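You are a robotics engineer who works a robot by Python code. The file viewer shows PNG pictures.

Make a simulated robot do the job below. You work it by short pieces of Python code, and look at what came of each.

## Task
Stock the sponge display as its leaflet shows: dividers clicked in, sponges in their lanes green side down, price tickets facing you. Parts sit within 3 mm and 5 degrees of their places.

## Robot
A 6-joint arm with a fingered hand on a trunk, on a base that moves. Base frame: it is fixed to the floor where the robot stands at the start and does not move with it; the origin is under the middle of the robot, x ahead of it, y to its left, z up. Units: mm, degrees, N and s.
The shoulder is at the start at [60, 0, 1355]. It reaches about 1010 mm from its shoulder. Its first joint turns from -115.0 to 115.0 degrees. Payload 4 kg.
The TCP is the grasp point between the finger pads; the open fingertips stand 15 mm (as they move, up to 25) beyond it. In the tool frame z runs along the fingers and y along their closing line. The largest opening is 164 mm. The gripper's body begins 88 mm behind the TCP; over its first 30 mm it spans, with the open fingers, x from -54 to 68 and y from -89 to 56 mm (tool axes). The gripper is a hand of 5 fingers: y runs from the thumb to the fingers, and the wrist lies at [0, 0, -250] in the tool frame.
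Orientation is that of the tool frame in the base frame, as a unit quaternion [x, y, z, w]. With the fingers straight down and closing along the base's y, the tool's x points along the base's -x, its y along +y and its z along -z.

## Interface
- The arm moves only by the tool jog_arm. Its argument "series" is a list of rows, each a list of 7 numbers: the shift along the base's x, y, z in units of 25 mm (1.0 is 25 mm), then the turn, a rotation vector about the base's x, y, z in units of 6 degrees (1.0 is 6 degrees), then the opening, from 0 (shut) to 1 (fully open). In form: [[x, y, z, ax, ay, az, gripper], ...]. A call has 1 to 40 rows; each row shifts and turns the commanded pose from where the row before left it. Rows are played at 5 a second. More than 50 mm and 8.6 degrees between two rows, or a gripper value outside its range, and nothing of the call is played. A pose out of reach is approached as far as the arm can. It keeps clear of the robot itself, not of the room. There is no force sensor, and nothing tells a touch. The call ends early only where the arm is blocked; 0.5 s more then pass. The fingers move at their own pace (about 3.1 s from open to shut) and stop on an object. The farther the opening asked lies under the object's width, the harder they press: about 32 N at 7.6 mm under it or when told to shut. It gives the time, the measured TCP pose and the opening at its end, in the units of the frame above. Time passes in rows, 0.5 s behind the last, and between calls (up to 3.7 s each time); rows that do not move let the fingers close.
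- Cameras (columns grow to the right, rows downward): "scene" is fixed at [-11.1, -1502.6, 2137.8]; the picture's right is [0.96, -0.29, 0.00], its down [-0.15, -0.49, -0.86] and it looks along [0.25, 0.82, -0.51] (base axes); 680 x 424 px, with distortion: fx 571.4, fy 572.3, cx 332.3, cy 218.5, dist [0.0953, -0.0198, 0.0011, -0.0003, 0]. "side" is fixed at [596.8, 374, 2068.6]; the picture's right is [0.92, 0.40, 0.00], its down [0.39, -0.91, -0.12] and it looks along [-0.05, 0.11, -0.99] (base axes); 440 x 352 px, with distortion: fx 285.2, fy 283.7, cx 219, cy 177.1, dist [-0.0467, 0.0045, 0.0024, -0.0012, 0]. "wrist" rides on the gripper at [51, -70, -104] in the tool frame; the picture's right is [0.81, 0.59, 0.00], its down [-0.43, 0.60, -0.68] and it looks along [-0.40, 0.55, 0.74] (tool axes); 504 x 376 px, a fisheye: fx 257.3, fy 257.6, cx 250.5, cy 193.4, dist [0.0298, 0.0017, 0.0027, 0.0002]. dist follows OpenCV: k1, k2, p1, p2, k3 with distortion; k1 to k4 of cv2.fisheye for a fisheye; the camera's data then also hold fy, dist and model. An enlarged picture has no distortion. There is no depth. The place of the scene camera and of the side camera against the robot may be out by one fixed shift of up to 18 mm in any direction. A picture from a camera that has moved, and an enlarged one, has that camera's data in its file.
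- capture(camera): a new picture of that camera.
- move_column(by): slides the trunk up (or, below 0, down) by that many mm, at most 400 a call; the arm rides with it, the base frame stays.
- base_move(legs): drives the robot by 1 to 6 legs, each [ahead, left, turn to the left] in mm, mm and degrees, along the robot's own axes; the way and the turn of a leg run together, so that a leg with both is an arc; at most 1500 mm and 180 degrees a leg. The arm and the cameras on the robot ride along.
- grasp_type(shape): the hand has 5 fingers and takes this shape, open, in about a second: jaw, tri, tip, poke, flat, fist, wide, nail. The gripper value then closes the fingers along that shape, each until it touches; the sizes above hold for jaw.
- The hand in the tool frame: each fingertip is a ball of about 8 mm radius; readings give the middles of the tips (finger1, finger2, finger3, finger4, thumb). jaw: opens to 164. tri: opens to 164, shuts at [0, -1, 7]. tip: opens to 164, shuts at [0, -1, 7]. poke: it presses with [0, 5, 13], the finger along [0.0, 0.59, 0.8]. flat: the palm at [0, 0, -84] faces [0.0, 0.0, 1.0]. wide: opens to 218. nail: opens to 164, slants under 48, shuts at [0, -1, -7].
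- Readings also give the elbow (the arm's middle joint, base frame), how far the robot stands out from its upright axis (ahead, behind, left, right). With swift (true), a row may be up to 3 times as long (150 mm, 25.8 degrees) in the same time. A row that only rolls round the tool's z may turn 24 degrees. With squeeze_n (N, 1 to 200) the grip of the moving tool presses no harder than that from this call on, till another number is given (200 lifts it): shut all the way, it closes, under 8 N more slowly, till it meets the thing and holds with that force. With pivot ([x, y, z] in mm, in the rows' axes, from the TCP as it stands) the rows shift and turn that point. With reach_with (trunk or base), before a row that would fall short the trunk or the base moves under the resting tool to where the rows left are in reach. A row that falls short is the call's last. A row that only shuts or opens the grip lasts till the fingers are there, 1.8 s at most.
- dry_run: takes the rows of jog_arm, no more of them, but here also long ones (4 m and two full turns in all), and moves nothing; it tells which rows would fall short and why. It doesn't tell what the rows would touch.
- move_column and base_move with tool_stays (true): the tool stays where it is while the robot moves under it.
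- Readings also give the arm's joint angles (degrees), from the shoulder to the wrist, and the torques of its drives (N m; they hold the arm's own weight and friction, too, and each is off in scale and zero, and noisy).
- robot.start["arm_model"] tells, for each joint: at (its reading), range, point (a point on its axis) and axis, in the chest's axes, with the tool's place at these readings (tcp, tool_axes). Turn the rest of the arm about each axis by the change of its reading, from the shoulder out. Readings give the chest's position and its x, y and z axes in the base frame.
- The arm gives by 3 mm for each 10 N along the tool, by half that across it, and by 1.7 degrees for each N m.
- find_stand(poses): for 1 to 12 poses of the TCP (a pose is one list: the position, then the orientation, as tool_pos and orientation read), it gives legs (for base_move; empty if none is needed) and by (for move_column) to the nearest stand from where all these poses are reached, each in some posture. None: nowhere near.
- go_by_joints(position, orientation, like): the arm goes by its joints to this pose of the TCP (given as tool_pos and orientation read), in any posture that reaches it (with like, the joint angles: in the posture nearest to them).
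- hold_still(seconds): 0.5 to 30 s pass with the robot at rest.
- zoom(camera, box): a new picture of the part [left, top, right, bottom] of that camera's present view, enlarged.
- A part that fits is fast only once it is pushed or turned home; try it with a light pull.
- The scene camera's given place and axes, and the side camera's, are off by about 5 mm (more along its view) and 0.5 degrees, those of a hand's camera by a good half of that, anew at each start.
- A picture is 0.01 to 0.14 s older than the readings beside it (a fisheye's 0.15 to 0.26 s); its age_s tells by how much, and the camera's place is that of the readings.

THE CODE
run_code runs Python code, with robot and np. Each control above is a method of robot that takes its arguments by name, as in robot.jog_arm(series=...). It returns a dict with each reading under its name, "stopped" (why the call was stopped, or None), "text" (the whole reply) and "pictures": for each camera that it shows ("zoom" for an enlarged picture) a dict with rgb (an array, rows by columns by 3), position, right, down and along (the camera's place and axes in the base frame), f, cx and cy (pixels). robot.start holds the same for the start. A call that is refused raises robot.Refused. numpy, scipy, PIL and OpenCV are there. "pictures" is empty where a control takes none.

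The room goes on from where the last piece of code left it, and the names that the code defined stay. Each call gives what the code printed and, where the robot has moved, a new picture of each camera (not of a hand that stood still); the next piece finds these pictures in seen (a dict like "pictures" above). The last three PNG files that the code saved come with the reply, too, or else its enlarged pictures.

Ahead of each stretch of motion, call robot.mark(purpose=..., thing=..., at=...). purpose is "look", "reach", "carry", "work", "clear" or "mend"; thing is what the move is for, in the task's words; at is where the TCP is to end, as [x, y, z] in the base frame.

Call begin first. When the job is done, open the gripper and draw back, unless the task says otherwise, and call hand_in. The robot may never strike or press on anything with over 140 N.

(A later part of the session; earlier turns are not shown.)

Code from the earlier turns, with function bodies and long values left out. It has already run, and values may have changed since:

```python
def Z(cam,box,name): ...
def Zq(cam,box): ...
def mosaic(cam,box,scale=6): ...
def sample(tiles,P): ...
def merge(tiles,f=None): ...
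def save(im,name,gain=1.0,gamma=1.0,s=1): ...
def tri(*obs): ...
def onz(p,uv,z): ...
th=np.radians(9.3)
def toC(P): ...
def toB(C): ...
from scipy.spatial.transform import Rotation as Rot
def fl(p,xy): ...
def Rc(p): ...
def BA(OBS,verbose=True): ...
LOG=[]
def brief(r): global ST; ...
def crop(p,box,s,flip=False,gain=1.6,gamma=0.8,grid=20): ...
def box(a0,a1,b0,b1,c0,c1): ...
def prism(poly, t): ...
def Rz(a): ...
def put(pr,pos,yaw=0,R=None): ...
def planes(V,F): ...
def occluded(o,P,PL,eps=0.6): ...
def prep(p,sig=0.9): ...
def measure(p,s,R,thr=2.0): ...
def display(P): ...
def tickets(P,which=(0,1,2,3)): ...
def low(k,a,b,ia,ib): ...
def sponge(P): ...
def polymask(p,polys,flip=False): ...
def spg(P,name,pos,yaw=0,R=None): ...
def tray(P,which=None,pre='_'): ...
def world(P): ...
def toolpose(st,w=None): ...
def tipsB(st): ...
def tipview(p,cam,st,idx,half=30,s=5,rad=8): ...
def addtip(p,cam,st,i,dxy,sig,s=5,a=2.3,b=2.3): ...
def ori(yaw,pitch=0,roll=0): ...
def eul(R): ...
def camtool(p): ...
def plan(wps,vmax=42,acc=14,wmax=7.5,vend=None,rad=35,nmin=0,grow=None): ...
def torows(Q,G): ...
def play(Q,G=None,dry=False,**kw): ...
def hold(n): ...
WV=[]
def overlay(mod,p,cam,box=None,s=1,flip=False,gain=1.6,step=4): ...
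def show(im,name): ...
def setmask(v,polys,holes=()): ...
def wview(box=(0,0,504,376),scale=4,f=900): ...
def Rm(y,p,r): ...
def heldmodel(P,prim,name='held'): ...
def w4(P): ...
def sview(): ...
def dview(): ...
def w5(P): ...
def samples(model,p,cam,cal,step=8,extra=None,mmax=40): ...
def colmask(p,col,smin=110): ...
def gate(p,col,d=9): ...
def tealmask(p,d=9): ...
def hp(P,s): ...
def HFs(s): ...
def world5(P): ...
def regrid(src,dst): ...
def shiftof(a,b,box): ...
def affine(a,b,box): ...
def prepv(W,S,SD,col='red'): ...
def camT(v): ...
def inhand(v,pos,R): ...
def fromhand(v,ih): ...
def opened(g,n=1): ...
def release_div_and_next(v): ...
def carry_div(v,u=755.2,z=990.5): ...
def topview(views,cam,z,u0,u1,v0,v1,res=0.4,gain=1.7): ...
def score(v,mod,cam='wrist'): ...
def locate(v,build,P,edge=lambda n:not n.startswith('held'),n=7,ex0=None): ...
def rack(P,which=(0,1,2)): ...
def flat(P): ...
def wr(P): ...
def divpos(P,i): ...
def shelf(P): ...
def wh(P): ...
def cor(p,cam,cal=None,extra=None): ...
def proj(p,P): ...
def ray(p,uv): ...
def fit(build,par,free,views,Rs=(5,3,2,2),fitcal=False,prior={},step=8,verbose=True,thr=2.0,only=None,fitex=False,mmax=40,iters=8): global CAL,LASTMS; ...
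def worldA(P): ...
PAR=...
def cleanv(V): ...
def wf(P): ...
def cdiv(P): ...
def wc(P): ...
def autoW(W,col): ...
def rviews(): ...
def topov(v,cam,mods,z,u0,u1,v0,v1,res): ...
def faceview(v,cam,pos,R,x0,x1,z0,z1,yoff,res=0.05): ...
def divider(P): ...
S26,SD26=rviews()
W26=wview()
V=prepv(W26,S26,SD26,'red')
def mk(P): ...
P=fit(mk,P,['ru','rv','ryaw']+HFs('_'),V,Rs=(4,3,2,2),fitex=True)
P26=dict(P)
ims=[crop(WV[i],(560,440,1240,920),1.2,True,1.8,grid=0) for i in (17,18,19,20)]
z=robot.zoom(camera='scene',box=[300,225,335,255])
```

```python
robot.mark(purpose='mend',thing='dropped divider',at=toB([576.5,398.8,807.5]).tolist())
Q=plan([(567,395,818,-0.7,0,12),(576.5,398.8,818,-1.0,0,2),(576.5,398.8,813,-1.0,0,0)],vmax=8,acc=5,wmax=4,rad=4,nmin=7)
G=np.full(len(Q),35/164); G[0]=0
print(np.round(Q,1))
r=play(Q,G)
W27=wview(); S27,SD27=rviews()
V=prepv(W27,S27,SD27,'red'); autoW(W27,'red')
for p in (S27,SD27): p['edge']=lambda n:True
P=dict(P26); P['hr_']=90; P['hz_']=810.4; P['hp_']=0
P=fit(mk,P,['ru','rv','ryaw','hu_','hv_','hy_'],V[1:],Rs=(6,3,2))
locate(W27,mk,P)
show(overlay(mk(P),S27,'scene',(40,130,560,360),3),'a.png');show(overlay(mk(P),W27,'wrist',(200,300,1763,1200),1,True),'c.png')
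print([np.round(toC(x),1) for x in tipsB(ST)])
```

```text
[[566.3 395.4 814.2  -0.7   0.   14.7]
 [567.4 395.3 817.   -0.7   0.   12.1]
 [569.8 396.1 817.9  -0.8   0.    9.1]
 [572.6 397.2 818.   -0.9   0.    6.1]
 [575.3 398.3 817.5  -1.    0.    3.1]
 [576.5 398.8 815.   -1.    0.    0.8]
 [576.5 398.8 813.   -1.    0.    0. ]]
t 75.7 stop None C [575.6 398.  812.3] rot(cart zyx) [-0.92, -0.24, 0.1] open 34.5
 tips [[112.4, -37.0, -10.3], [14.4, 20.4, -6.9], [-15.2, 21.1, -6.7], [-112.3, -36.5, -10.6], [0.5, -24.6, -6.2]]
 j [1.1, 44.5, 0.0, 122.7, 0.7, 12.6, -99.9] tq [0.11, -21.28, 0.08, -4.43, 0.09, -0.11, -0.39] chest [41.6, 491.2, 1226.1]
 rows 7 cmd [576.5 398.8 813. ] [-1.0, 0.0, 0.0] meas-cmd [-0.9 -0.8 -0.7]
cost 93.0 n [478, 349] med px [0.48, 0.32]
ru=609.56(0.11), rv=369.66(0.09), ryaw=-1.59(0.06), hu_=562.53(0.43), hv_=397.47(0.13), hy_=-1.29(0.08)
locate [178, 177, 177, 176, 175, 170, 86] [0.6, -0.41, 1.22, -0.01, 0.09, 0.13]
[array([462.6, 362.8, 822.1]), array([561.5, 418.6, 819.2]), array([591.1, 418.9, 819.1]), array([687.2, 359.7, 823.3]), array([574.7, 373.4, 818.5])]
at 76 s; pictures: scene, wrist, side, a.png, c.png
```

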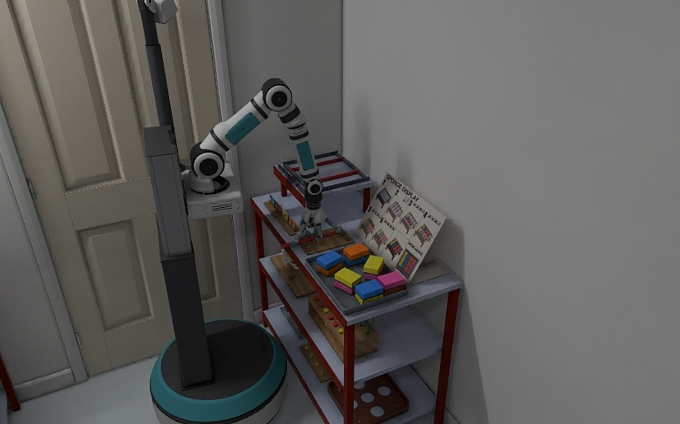

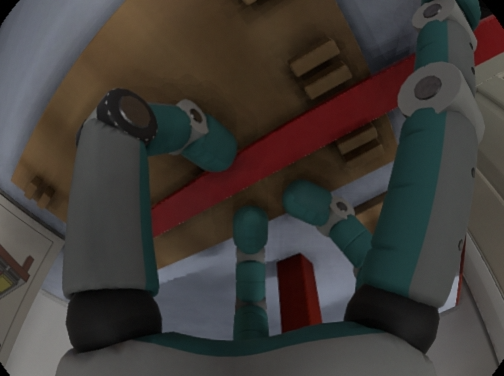

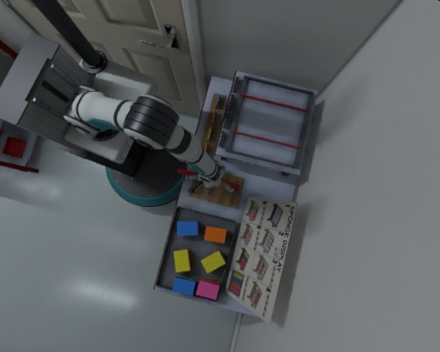

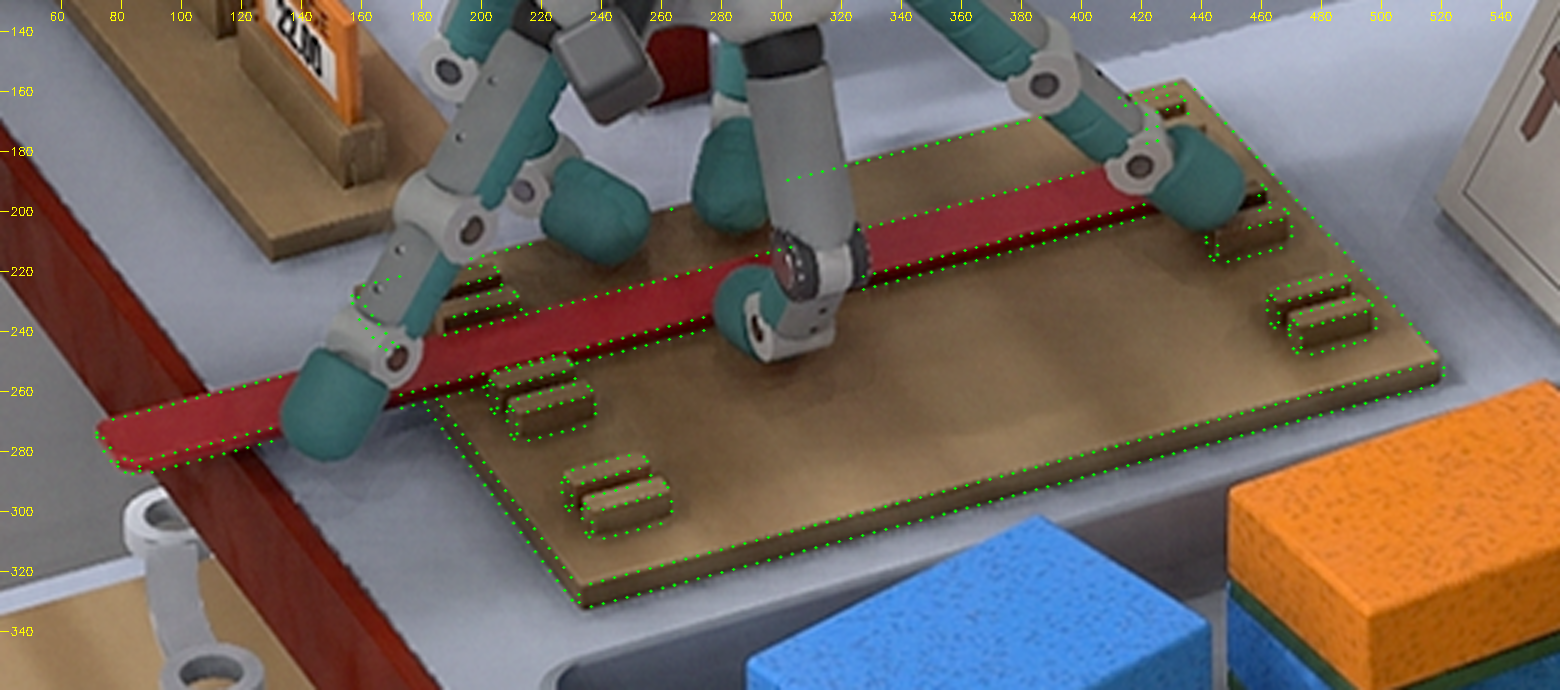

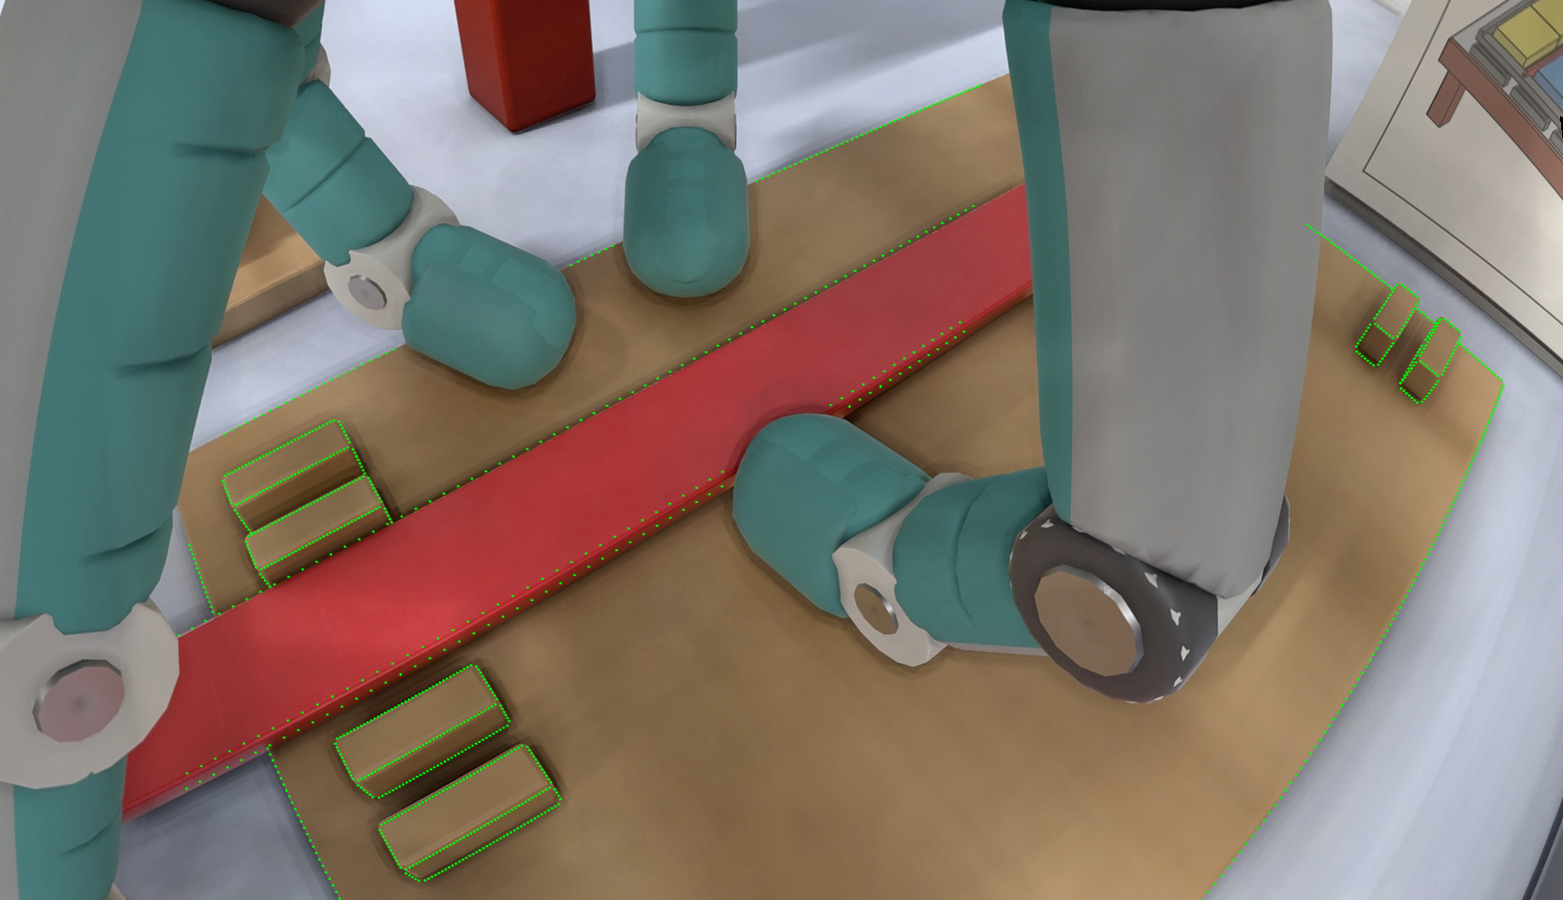

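```python
Q=plan([(576.5,399.3,807.2,-1.2,0,0)],vmax=4,acc=3,nmin=2)
Q=np.vstack([Q,Q[-1:],Q[-1:]]); G=np.full(len(Q),35/164); G[-1]=0
r=play(Q,G,squeeze_n=5)
W28=wview(); S28,SD28=rviews()
V=prepv(W28,S28,SD28,'red'); autoW(W28,'red')
for p in (S28,SD28): p['edge']=lambda n:True
P=fit(mk,P,['ru','rv','ryaw']+HFs('_'),V[1:],Rs=(4,3,2))
locate(W28,mk,P)
P=fit(mk,P,['ru','rv','ryaw']+HFs('_'),V,Rs=(4,3,2),fitex=True)
show(overlay(mk(P),S28,'scene',(40,130,560,360),3),'a.png');show(overlay(mk(P),W28,'wrist',(200,300,1763,1200),1,True),'c.png')
print([np.round(toC(x),1) for x in tipsB(ST)])
```

```text
t 77.2 stop None C [577.4 397.3 809.2] rot(cart zyx) [-1.39, -0.8, -0.06] open 23.2
 tips [[112.4, -37.0, -10.3], [11.6, 16.1, -7.6], [-11.4, 14.9, -6.7], [-114.0, -37.6, -11.6], [0.0, -20.0, -7.2]]
 j [1.1, 45.3, 0.0, 122.5, 0.1, 11.5, -98.9] tq [0.06, -19.52, 0.15, -3.68, 0.13, -0.07, -0.19] chest [41.1, 491.2, 1226.1]
 rows 5 cmd [576.5 399.3 807.2] [-1.2, 0.0, 0.0] meas-cmd [ 0.9 -2.   2. ]
cost 71.2 n [459, 366] med px [0.33, 0.25]
ru=609.69(0.11), rv=369.68(0.09), ryaw=-1.62(0.06), hu_=562.24(0.36), hv_=397.14(0.13), hz_=811.40(0.15), hy_=-1.74(0.07), hp_=-0.19(0.09), hr_=90.74(0.74)
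locate [171, 168, 167, 162, 158, 154, 79] [0.59, 0.33, 0.49, 0.08, -0.16, 0.1]
cost 126.3 n [561, 457, 361] med px [0.56, 0.32, 0.32]
ru=609.72(0.10), rv=369.76(0.07), ryaw=-1.63(0.05), hu_=562.00(0.27), hv_=396.82(0.12), hz_=811.59(0.14), hy_=-1.58(0.07), hp_=-0.12(0.08), hr_=91.02(0.32)
ex [array([ 0.49,  0.37,  0.5 ,  0.05, -0.12,  0.12])]
[array([464. , 363.1, 818. ]), array([566.1, 413.7, 816.6]), array([589.1, 411.9, 816. ]), array([690.3, 357. , 822.4]), array([576.8, 377.3, 816.4])]
at 77 s; pictures: scene, wrist, side, a.png, c.png
```

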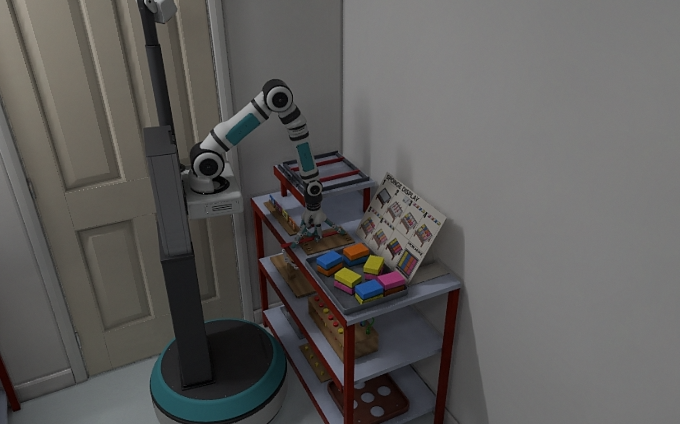

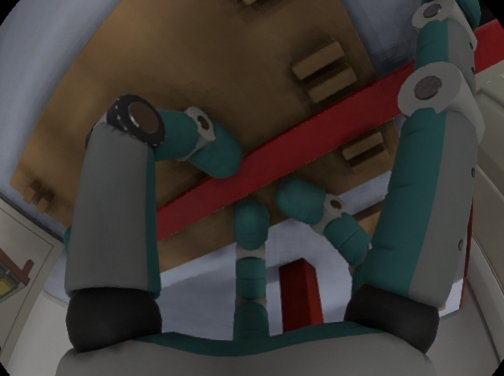

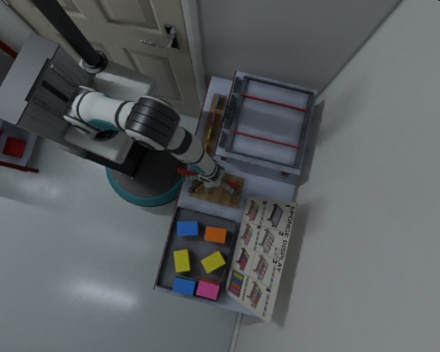

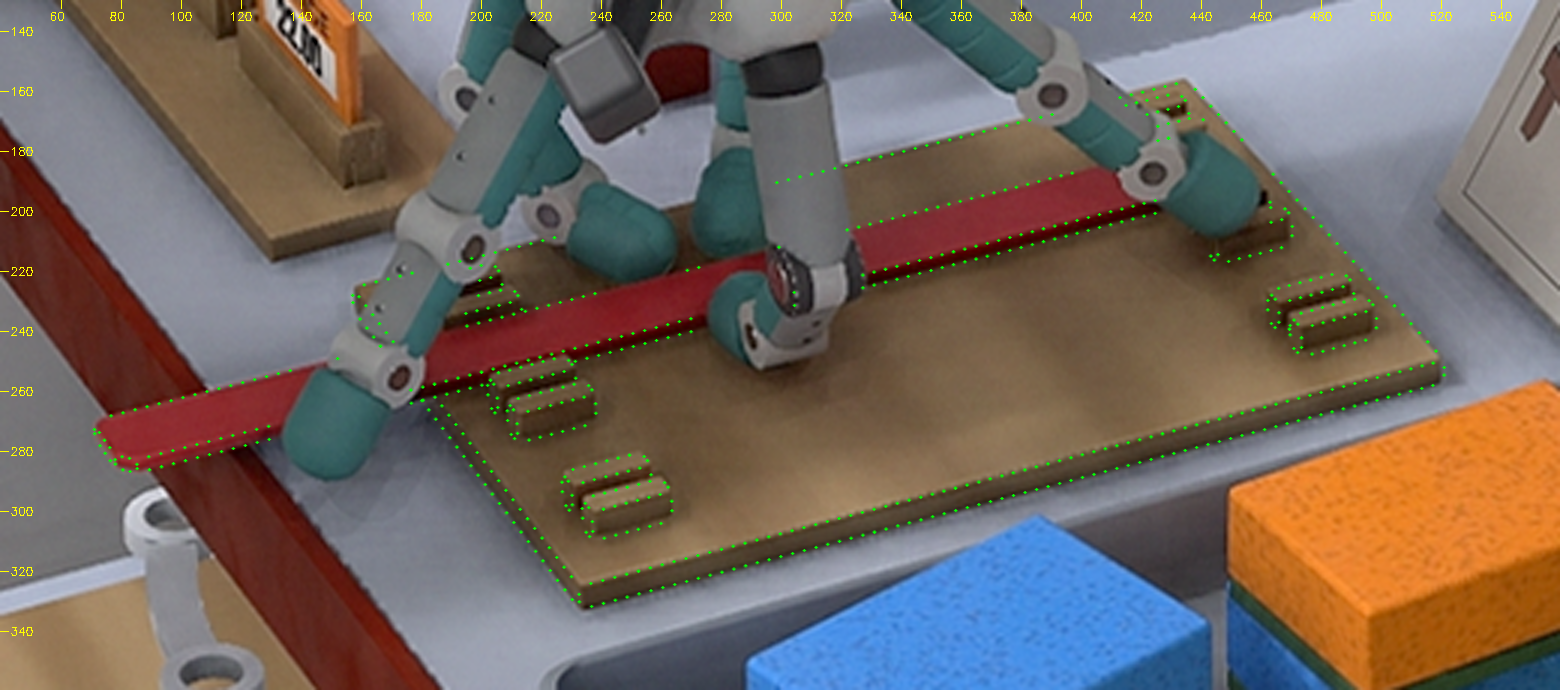

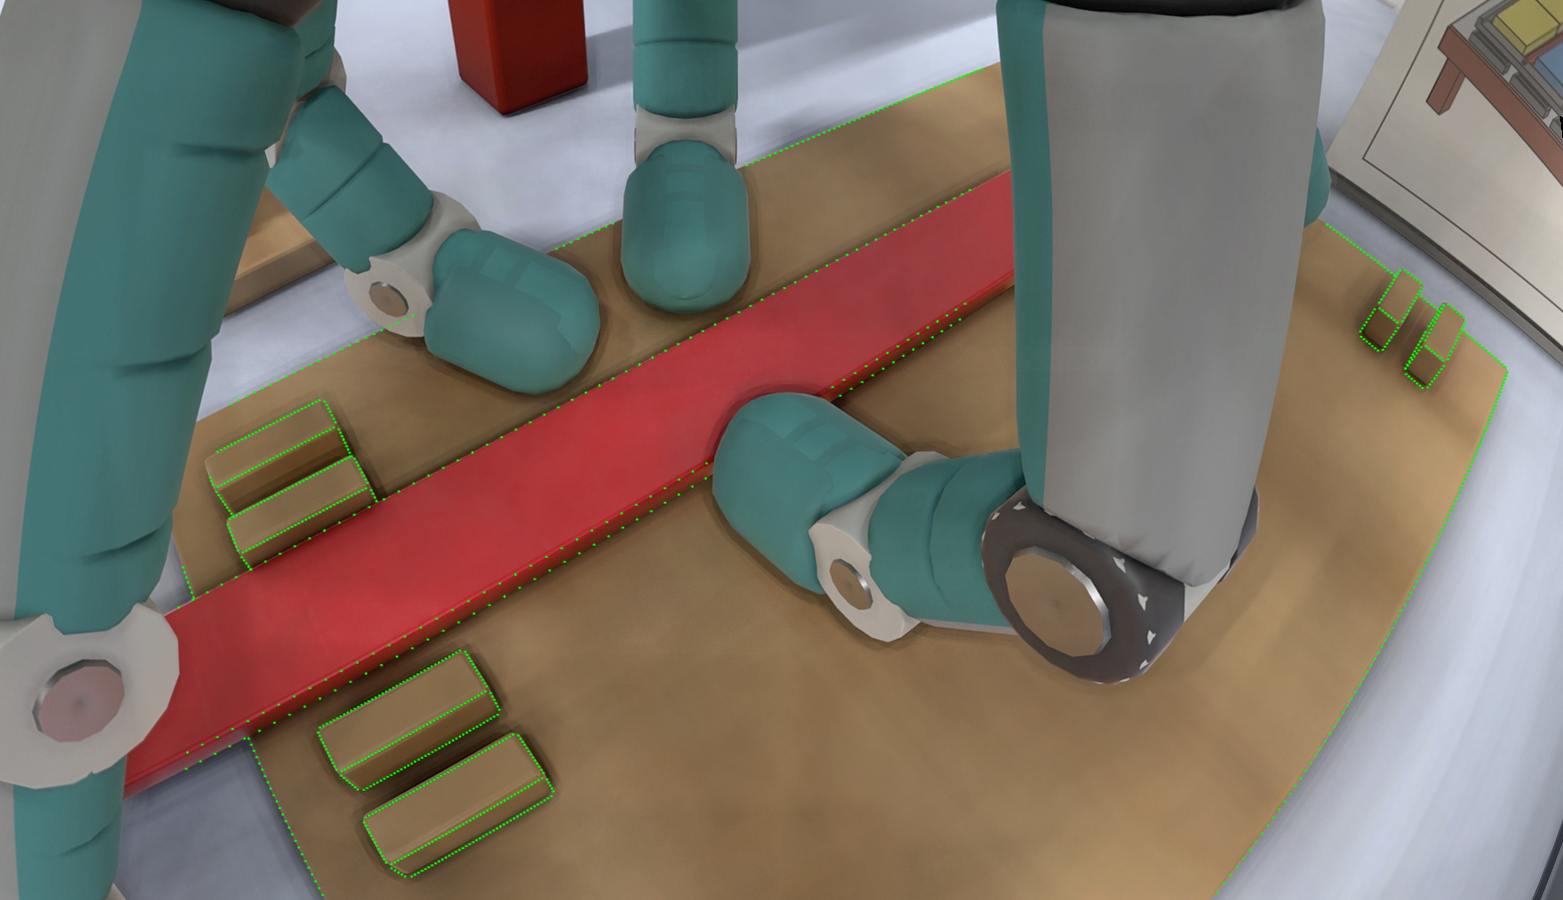

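```python
r=robot.capture(camera='wrist'); print(r['text'][:900])
W29=wview(); show(np.hstack([crop(w,(560,440,1240,920),1.2,True,1.8,grid=0) for w in (W28,W29)]),'a.png')
```

```text
taken
at 77 s; pictures: a.png
```

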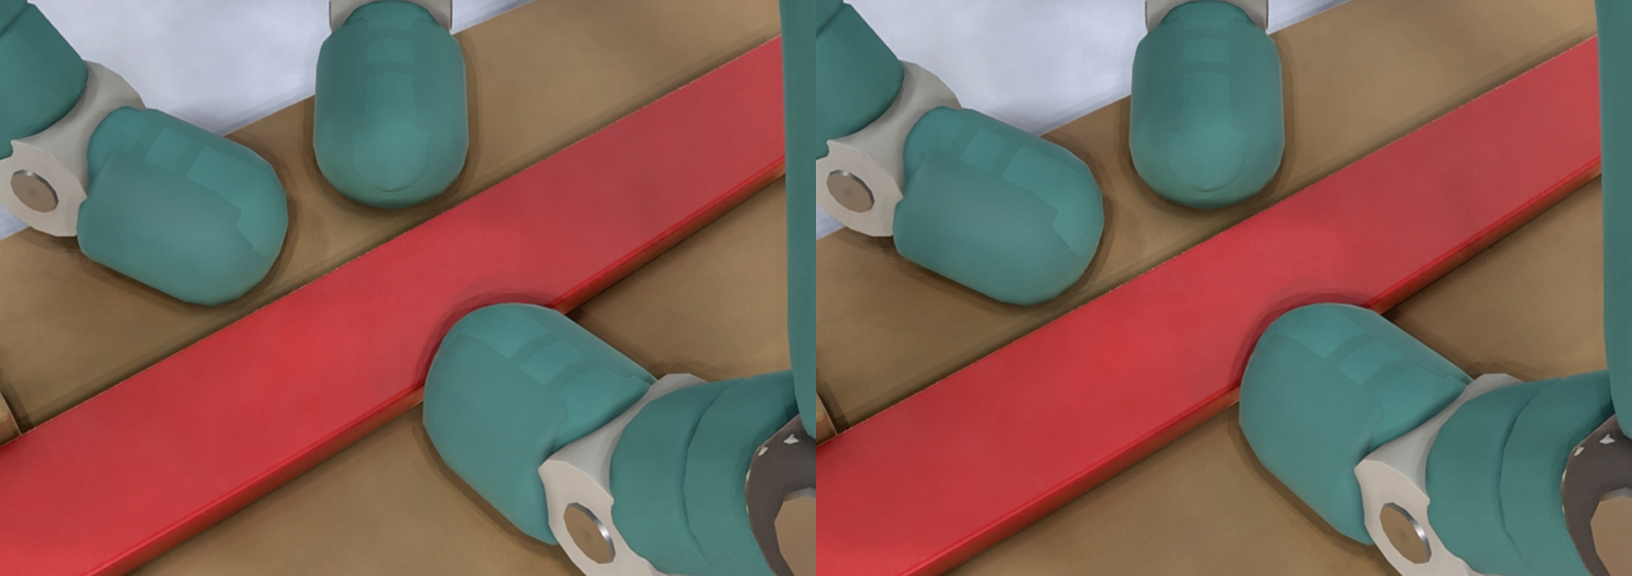

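```python
Q=plan([(576.5,399.3,808.2,-1.2,0,0)],vmax=4,acc=3,nmin=3)
r=play(Q,0,squeeze_n=6)
W29=wview(); S29,SD29=rviews()
V=prepv(W29,S29,SD29,'red'); autoW(W29,'red')
for p in (S29,SD29): p['edge']=lambda n:True
P=fit(mk,P,['ru','rv','ryaw']+HFs('_'),V[1:],Rs=(4,3,2))
locate(W29,mk,P)
P=fit(mk,P,['ru','rv','ryaw']+HFs('_'),V,Rs=(4,3,2),fitex=True)
show(overlay(mk(P),W29,'wrist',(200,300,1763,1200),1,True),'c.png')
print([np.round(toC(x),1) for x in tipsB(ST)])
```

```text
t 78.3 stop None C [578.5 396.7 810.1] rot(cart zyx) [-1.39, -0.91, -0.18] open 16.5
 tips [[109.2, -36.1, -6.7], [6.9, 8.6, -7.0], [-6.8, 9.3, -6.9], [-111.9, -36.1, -10.7], [-0.6, -22.6, -8.3]]
 j [1.1, 45.0, 0.0, 122.7, 0.0, 11.3, -98.7] tq [-0.24, -17.8, 0.19, -1.89, 0.07, 0.85, -0.3] chest [41.3, 491.2, 1226.1]
 rows 3 cmd [576.5 399.3 808.2] [-1.2, 0.0, 0.0] meas-cmd [ 2.  -2.6  1.9]
cost 69.3 n [429, 330] med px [0.44, 0.28]
ru=609.59(0.11), rv=369.70(0.09), ryaw=-1.64(0.06), hu_=562.76(0.41), hv_=396.13(0.23), hz_=810.94(0.20), hy_=-0.58(0.13), hp_=0.54(0.13), hr_=94.21(0.79)
locate [176, 173, 170, 162, 161, 159, 67] [1.24, 0.02, 0.83, 0.12, 0.12, 0.25]
cost 137.8 n [557, 460, 364] med px [0.66, 0.47, 0.3]
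ru=609.63(0.10), rv=369.73(0.07), ryaw=-1.61(0.05), hu_=562.43(0.24), hv_=394.40(0.12), hz_=811.97(0.14), hy_=-1.59(0.06), hp_=-0.08(0.08), hr_=92.16(0.35)
ex [array([ 1.19, -0.07,  0.82,  0.08,  0.14,  0.22])]
[array([468.4, 363.3, 815.2]), array([571.7, 405.5, 817. ]), array([585.4, 405.9, 817.1]), array([689.3, 358. , 822.7]), array([578.4, 374.1, 818.5])]
at 78 s; pictures: scene, wrist, side, c.png
```

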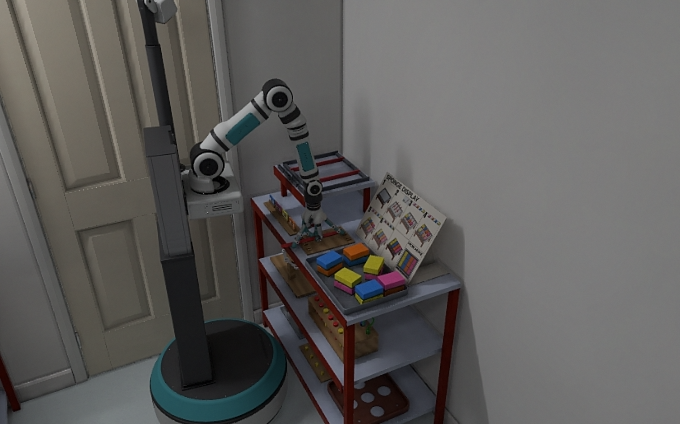

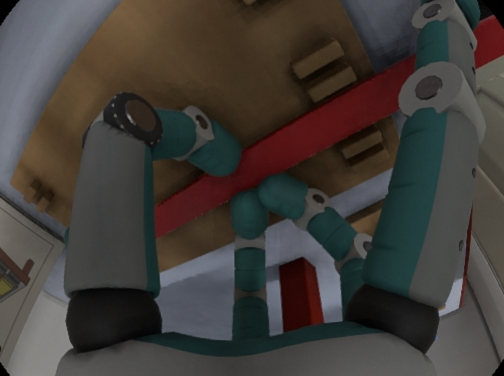

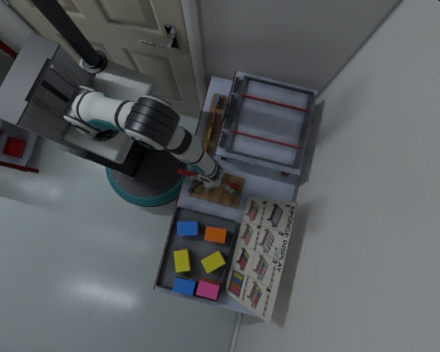

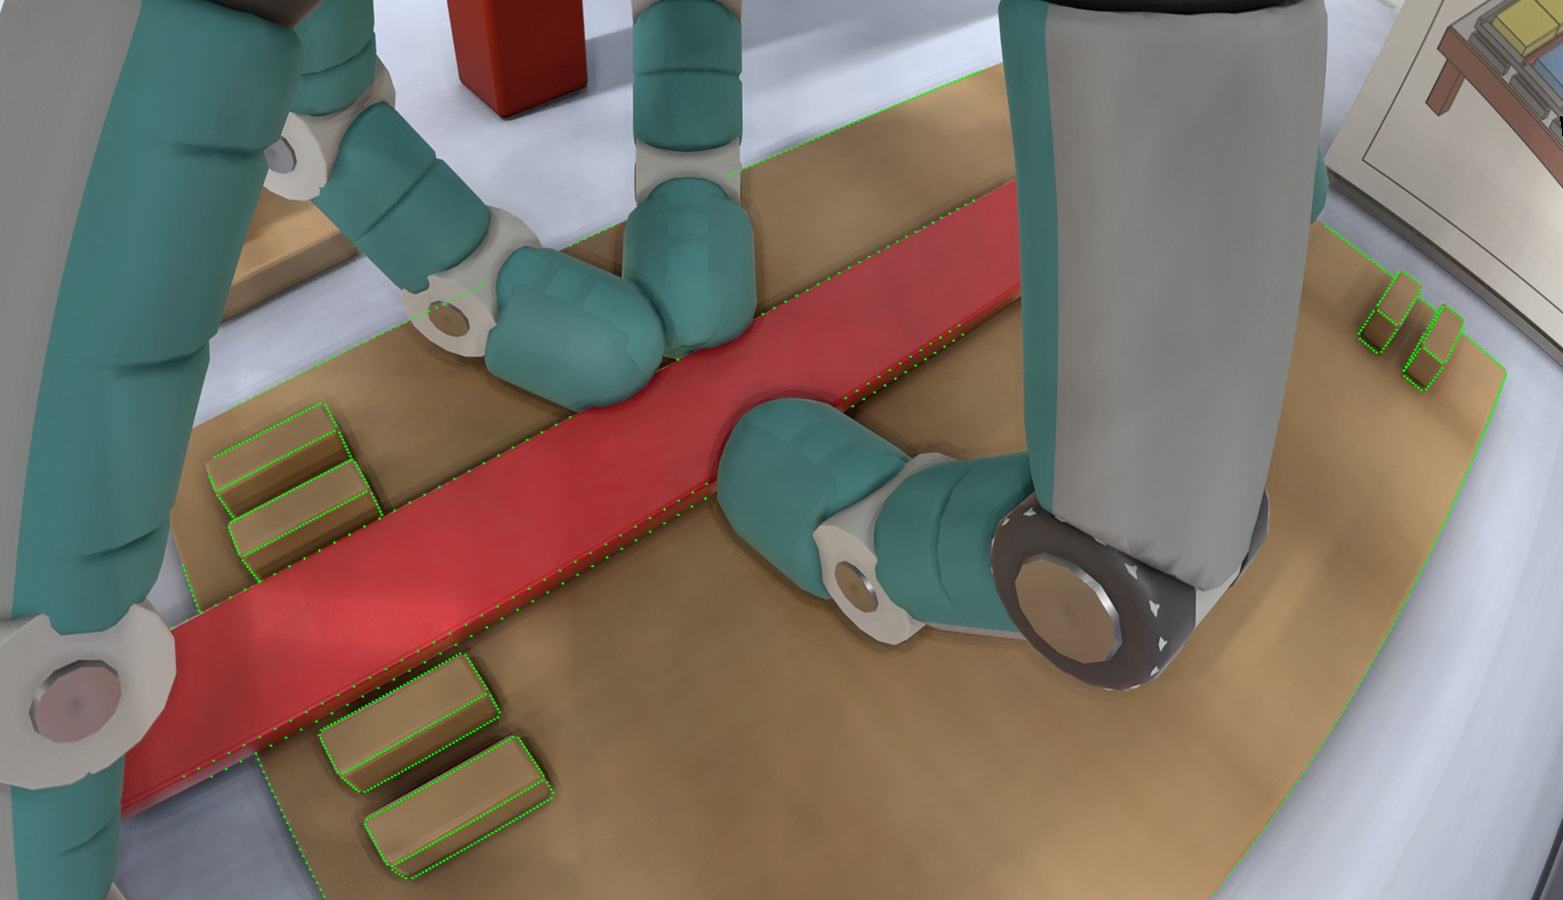

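```python
robot.mark(purpose='mend',thing='dropped divider',at=toB([614,384.4,821]).tolist())
Q=plan([(576.5,395,816,-1.3,0,0),(578,393,824,-1.4,0,0),(614,384.4,824,-1.5,0,0),(614,384.4,821,-1.5,0,0)],vmax=9,acc=4,rad=5)
print(np.round(Q,1))
r=play(Q,0)
W30=wview(); S30,SD30=rviews()
V=prepv(W30,S30,SD30,'red'); autoW(W30,'red')
for p in (S30,SD30): p['edge']=lambda n:True
P.update(hu_=599,hv_=381.6,hz_=823.5,hr_=90)
P=fit(mk,P,['hu_','hv_','hz_','hy_'],V[1:],Rs=(10,6,3))
P=fit(mk,P,['ru','rv','ryaw']+HFs('_'),V[1:],Rs=(4,3,2))
locate(W30,mk,P)
P=fit(mk,P,['ru','rv','ryaw']+HFs('_'),V,Rs=(4,3,2),fitex=True)
show(overlay(mk(P),S30,'scene',(40,130,560,360),3),'a.png');show(overlay(mk(P),W30,'wrist',(200,300,1763,1200),1,True),'c.png')
print([np.round(toC(x),1) for x in tipsB(ST)])
```

```text
[[576.5 397.8 811.   -1.2   0.    0. ]
 [576.8 394.8 817.4  -1.3   0.    0. ]
 [581.2 392.3 823.9  -1.4   0.    0. ]
 [589.9 390.2 824.   -1.4   0.    0. ]
 [598.5 388.1 824.   -1.5   0.    0. ]
 [607.2 386.  824.   -1.5   0.    0. ]
 [613.4 384.5 823.3  -1.5   0.    0. ]
 [614.  384.4 821.   -1.5   0.    0. ]]
t 80.4 stop None C [612.4 383.1 820.9] rot(cart zyx) [-1.5, -0.12, 0.11] open 16.0
 tips [[101.0, -32.2, -0.3], [6.9, 8.6, -7.0], [-6.8, 9.3, -6.9], [-95.9, -32.4, 2.1], [0.3, -22.3, -7.3]]
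 j [2.2, 45.7, 0.0, 116.1, 0.4, 18.0, -100.1] tq [0.26, -21.6, 0.2, -5.26, 0.05, -0.09, -0.43] chest [41.8, 491.1, 1226.1]
 rows 8 cmd [614.  384.4 821. ] [-1.5, 0.0, 0.0] meas-cmd [-1.6 -1.3 -0.1]
cost 124.8 n [474, 360] med px [0.76, 0.47]
hu_=598.57(0.32), hv_=379.08(0.13), hz_=823.31(0.23), hy_=-1.65(0.06)
cost 71.8 n [458, 380] med px [0.44, 0.3]
ru=609.72(0.11), rv=369.41(0.10), ryaw=-1.60(0.07), hu_=598.49(0.29), hv_=379.47(0.10), hz_=823.20(0.15), hy_=-1.61(0.06), hp_=0.27(0.09), hr_=96.37(0.77)
locate [76, 76, 76, 76, 76, 75, 75] [-0.28, 0.09, 0.48, 0.01, -0.07, 0.02]
cost 94.4 n [311, 457, 382] med px [0.33, 0.43, 0.32]
ru=609.71(0.11), rv=369.48(0.08), ryaw=-1.56(0.05), hu_=598.27(0.24), hv_=379.39(0.10), hz_=823.33(0.13), hy_=-1.60(0.05), hp_=0.28(0.08), hr_=97.41(0.44)
ex [array([-0.2 ,  0.15,  0.62,  0.01, -0.08, -0.  ])]
[array([510.5, 353.5, 820.9]), array([605.7, 391.8, 827.9]), array([619.4, 392.2, 827.8]), array([707.4, 348.2, 818.9]), array([611.5, 360.8, 828.2])]
at 80 s; pictures: scene, wrist, side, a.png, c.png
```

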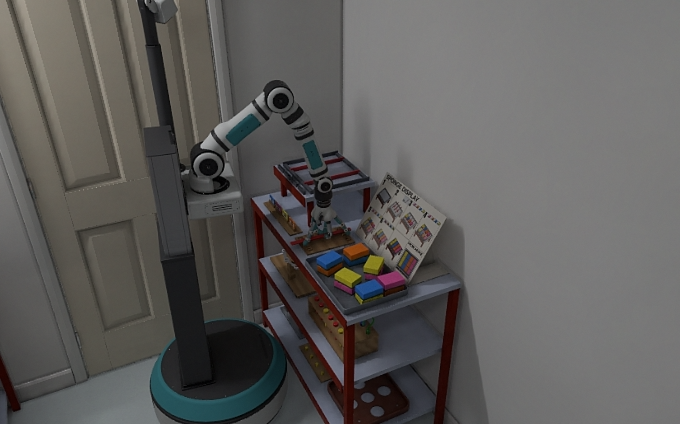

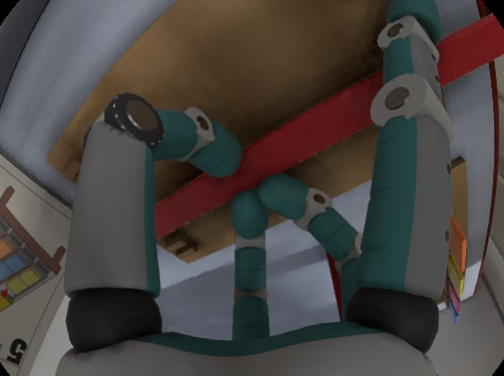

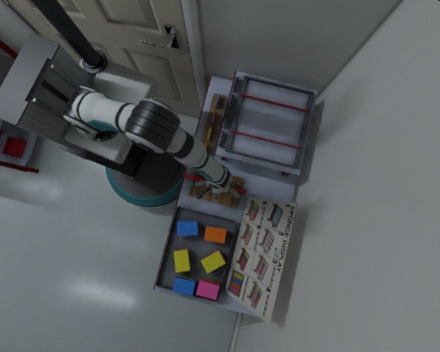

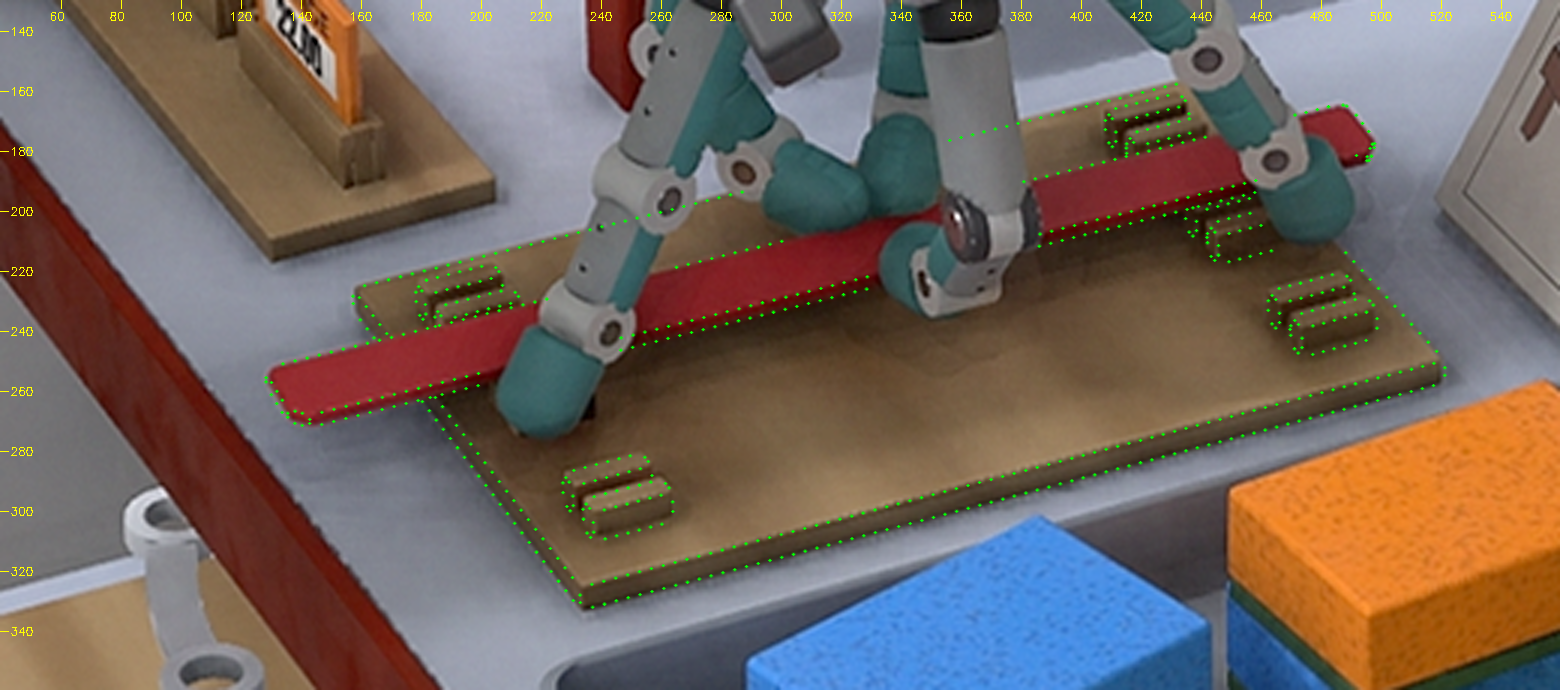

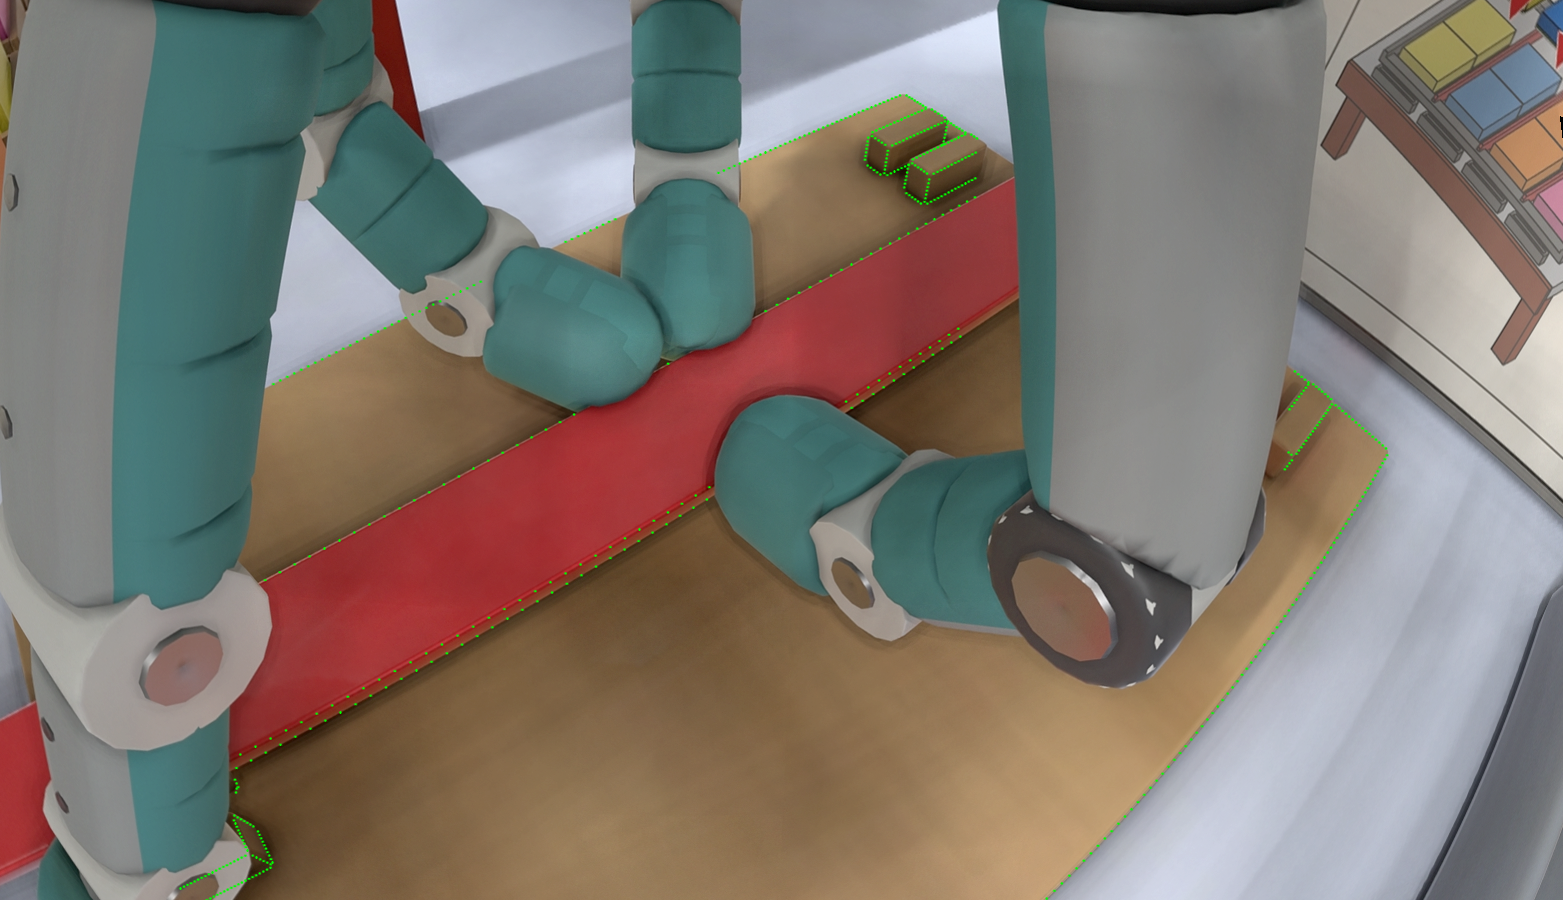

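```python
Q=np.array([(614,386.2,819,-1.5,0,0),(614,386.7,817.0,-1.5,0,0),(614,386.7,816.3,-1.5,0,0),(614,386.7,815.5,-1.5,0,0),(614,386.5,813.5,-1.5,0,0),(614,386,811.2,-1.5,0,0),(614,385.5,809.6,-1.5,0,0)],float)
G=np.array([0,0,0,34,34,34,34])/164
r=play(Q,G)
W31=wview(); S31,SD31=rviews()
show(crop(S31,(40,130,560,360),3),'a.png');show(crop(W31,(200,300,1763,1200),1,True,grid=0),'c.png')
print([np.round(toC(x),1) for x in tipsB(ST)])
```

```text
t 82.9 stop None C [613.8 384.5 811. ] rot(cart zyx) [-1.39, 0.11, 0.12] open 33.9
 tips [[112.3, -36.0, -9.8], [15.4, 20.3, -8.7], [-13.5, 19.6, -7.9], [-113.3, -36.7, -10.6], [-0.7, -24.8, -7.6]]
 j [2.0, 47.3, 0.0, 115.4, 0.6, 17.3, -100.2] tq [0.12, -20.64, 0.37, -5.45, 0.02, -0.35, -0.37] chest [40.2, 491.1, 1225.6]
 rows 7 cmd [614.  385.5 809.6] [-1.5, 0.0, 0.0] meas-cmd [-0.2 -1.   1.4]
[array([500.7, 351.2, 820.9]), array([598.9, 405.1, 819.8]), array([627.8, 403.7, 818.9]), array([726.2, 345. , 821.3]), array([613.9, 359.6, 818.5])]
at 83 s; pictures: scene, wrist, side, a.png, c.png
```

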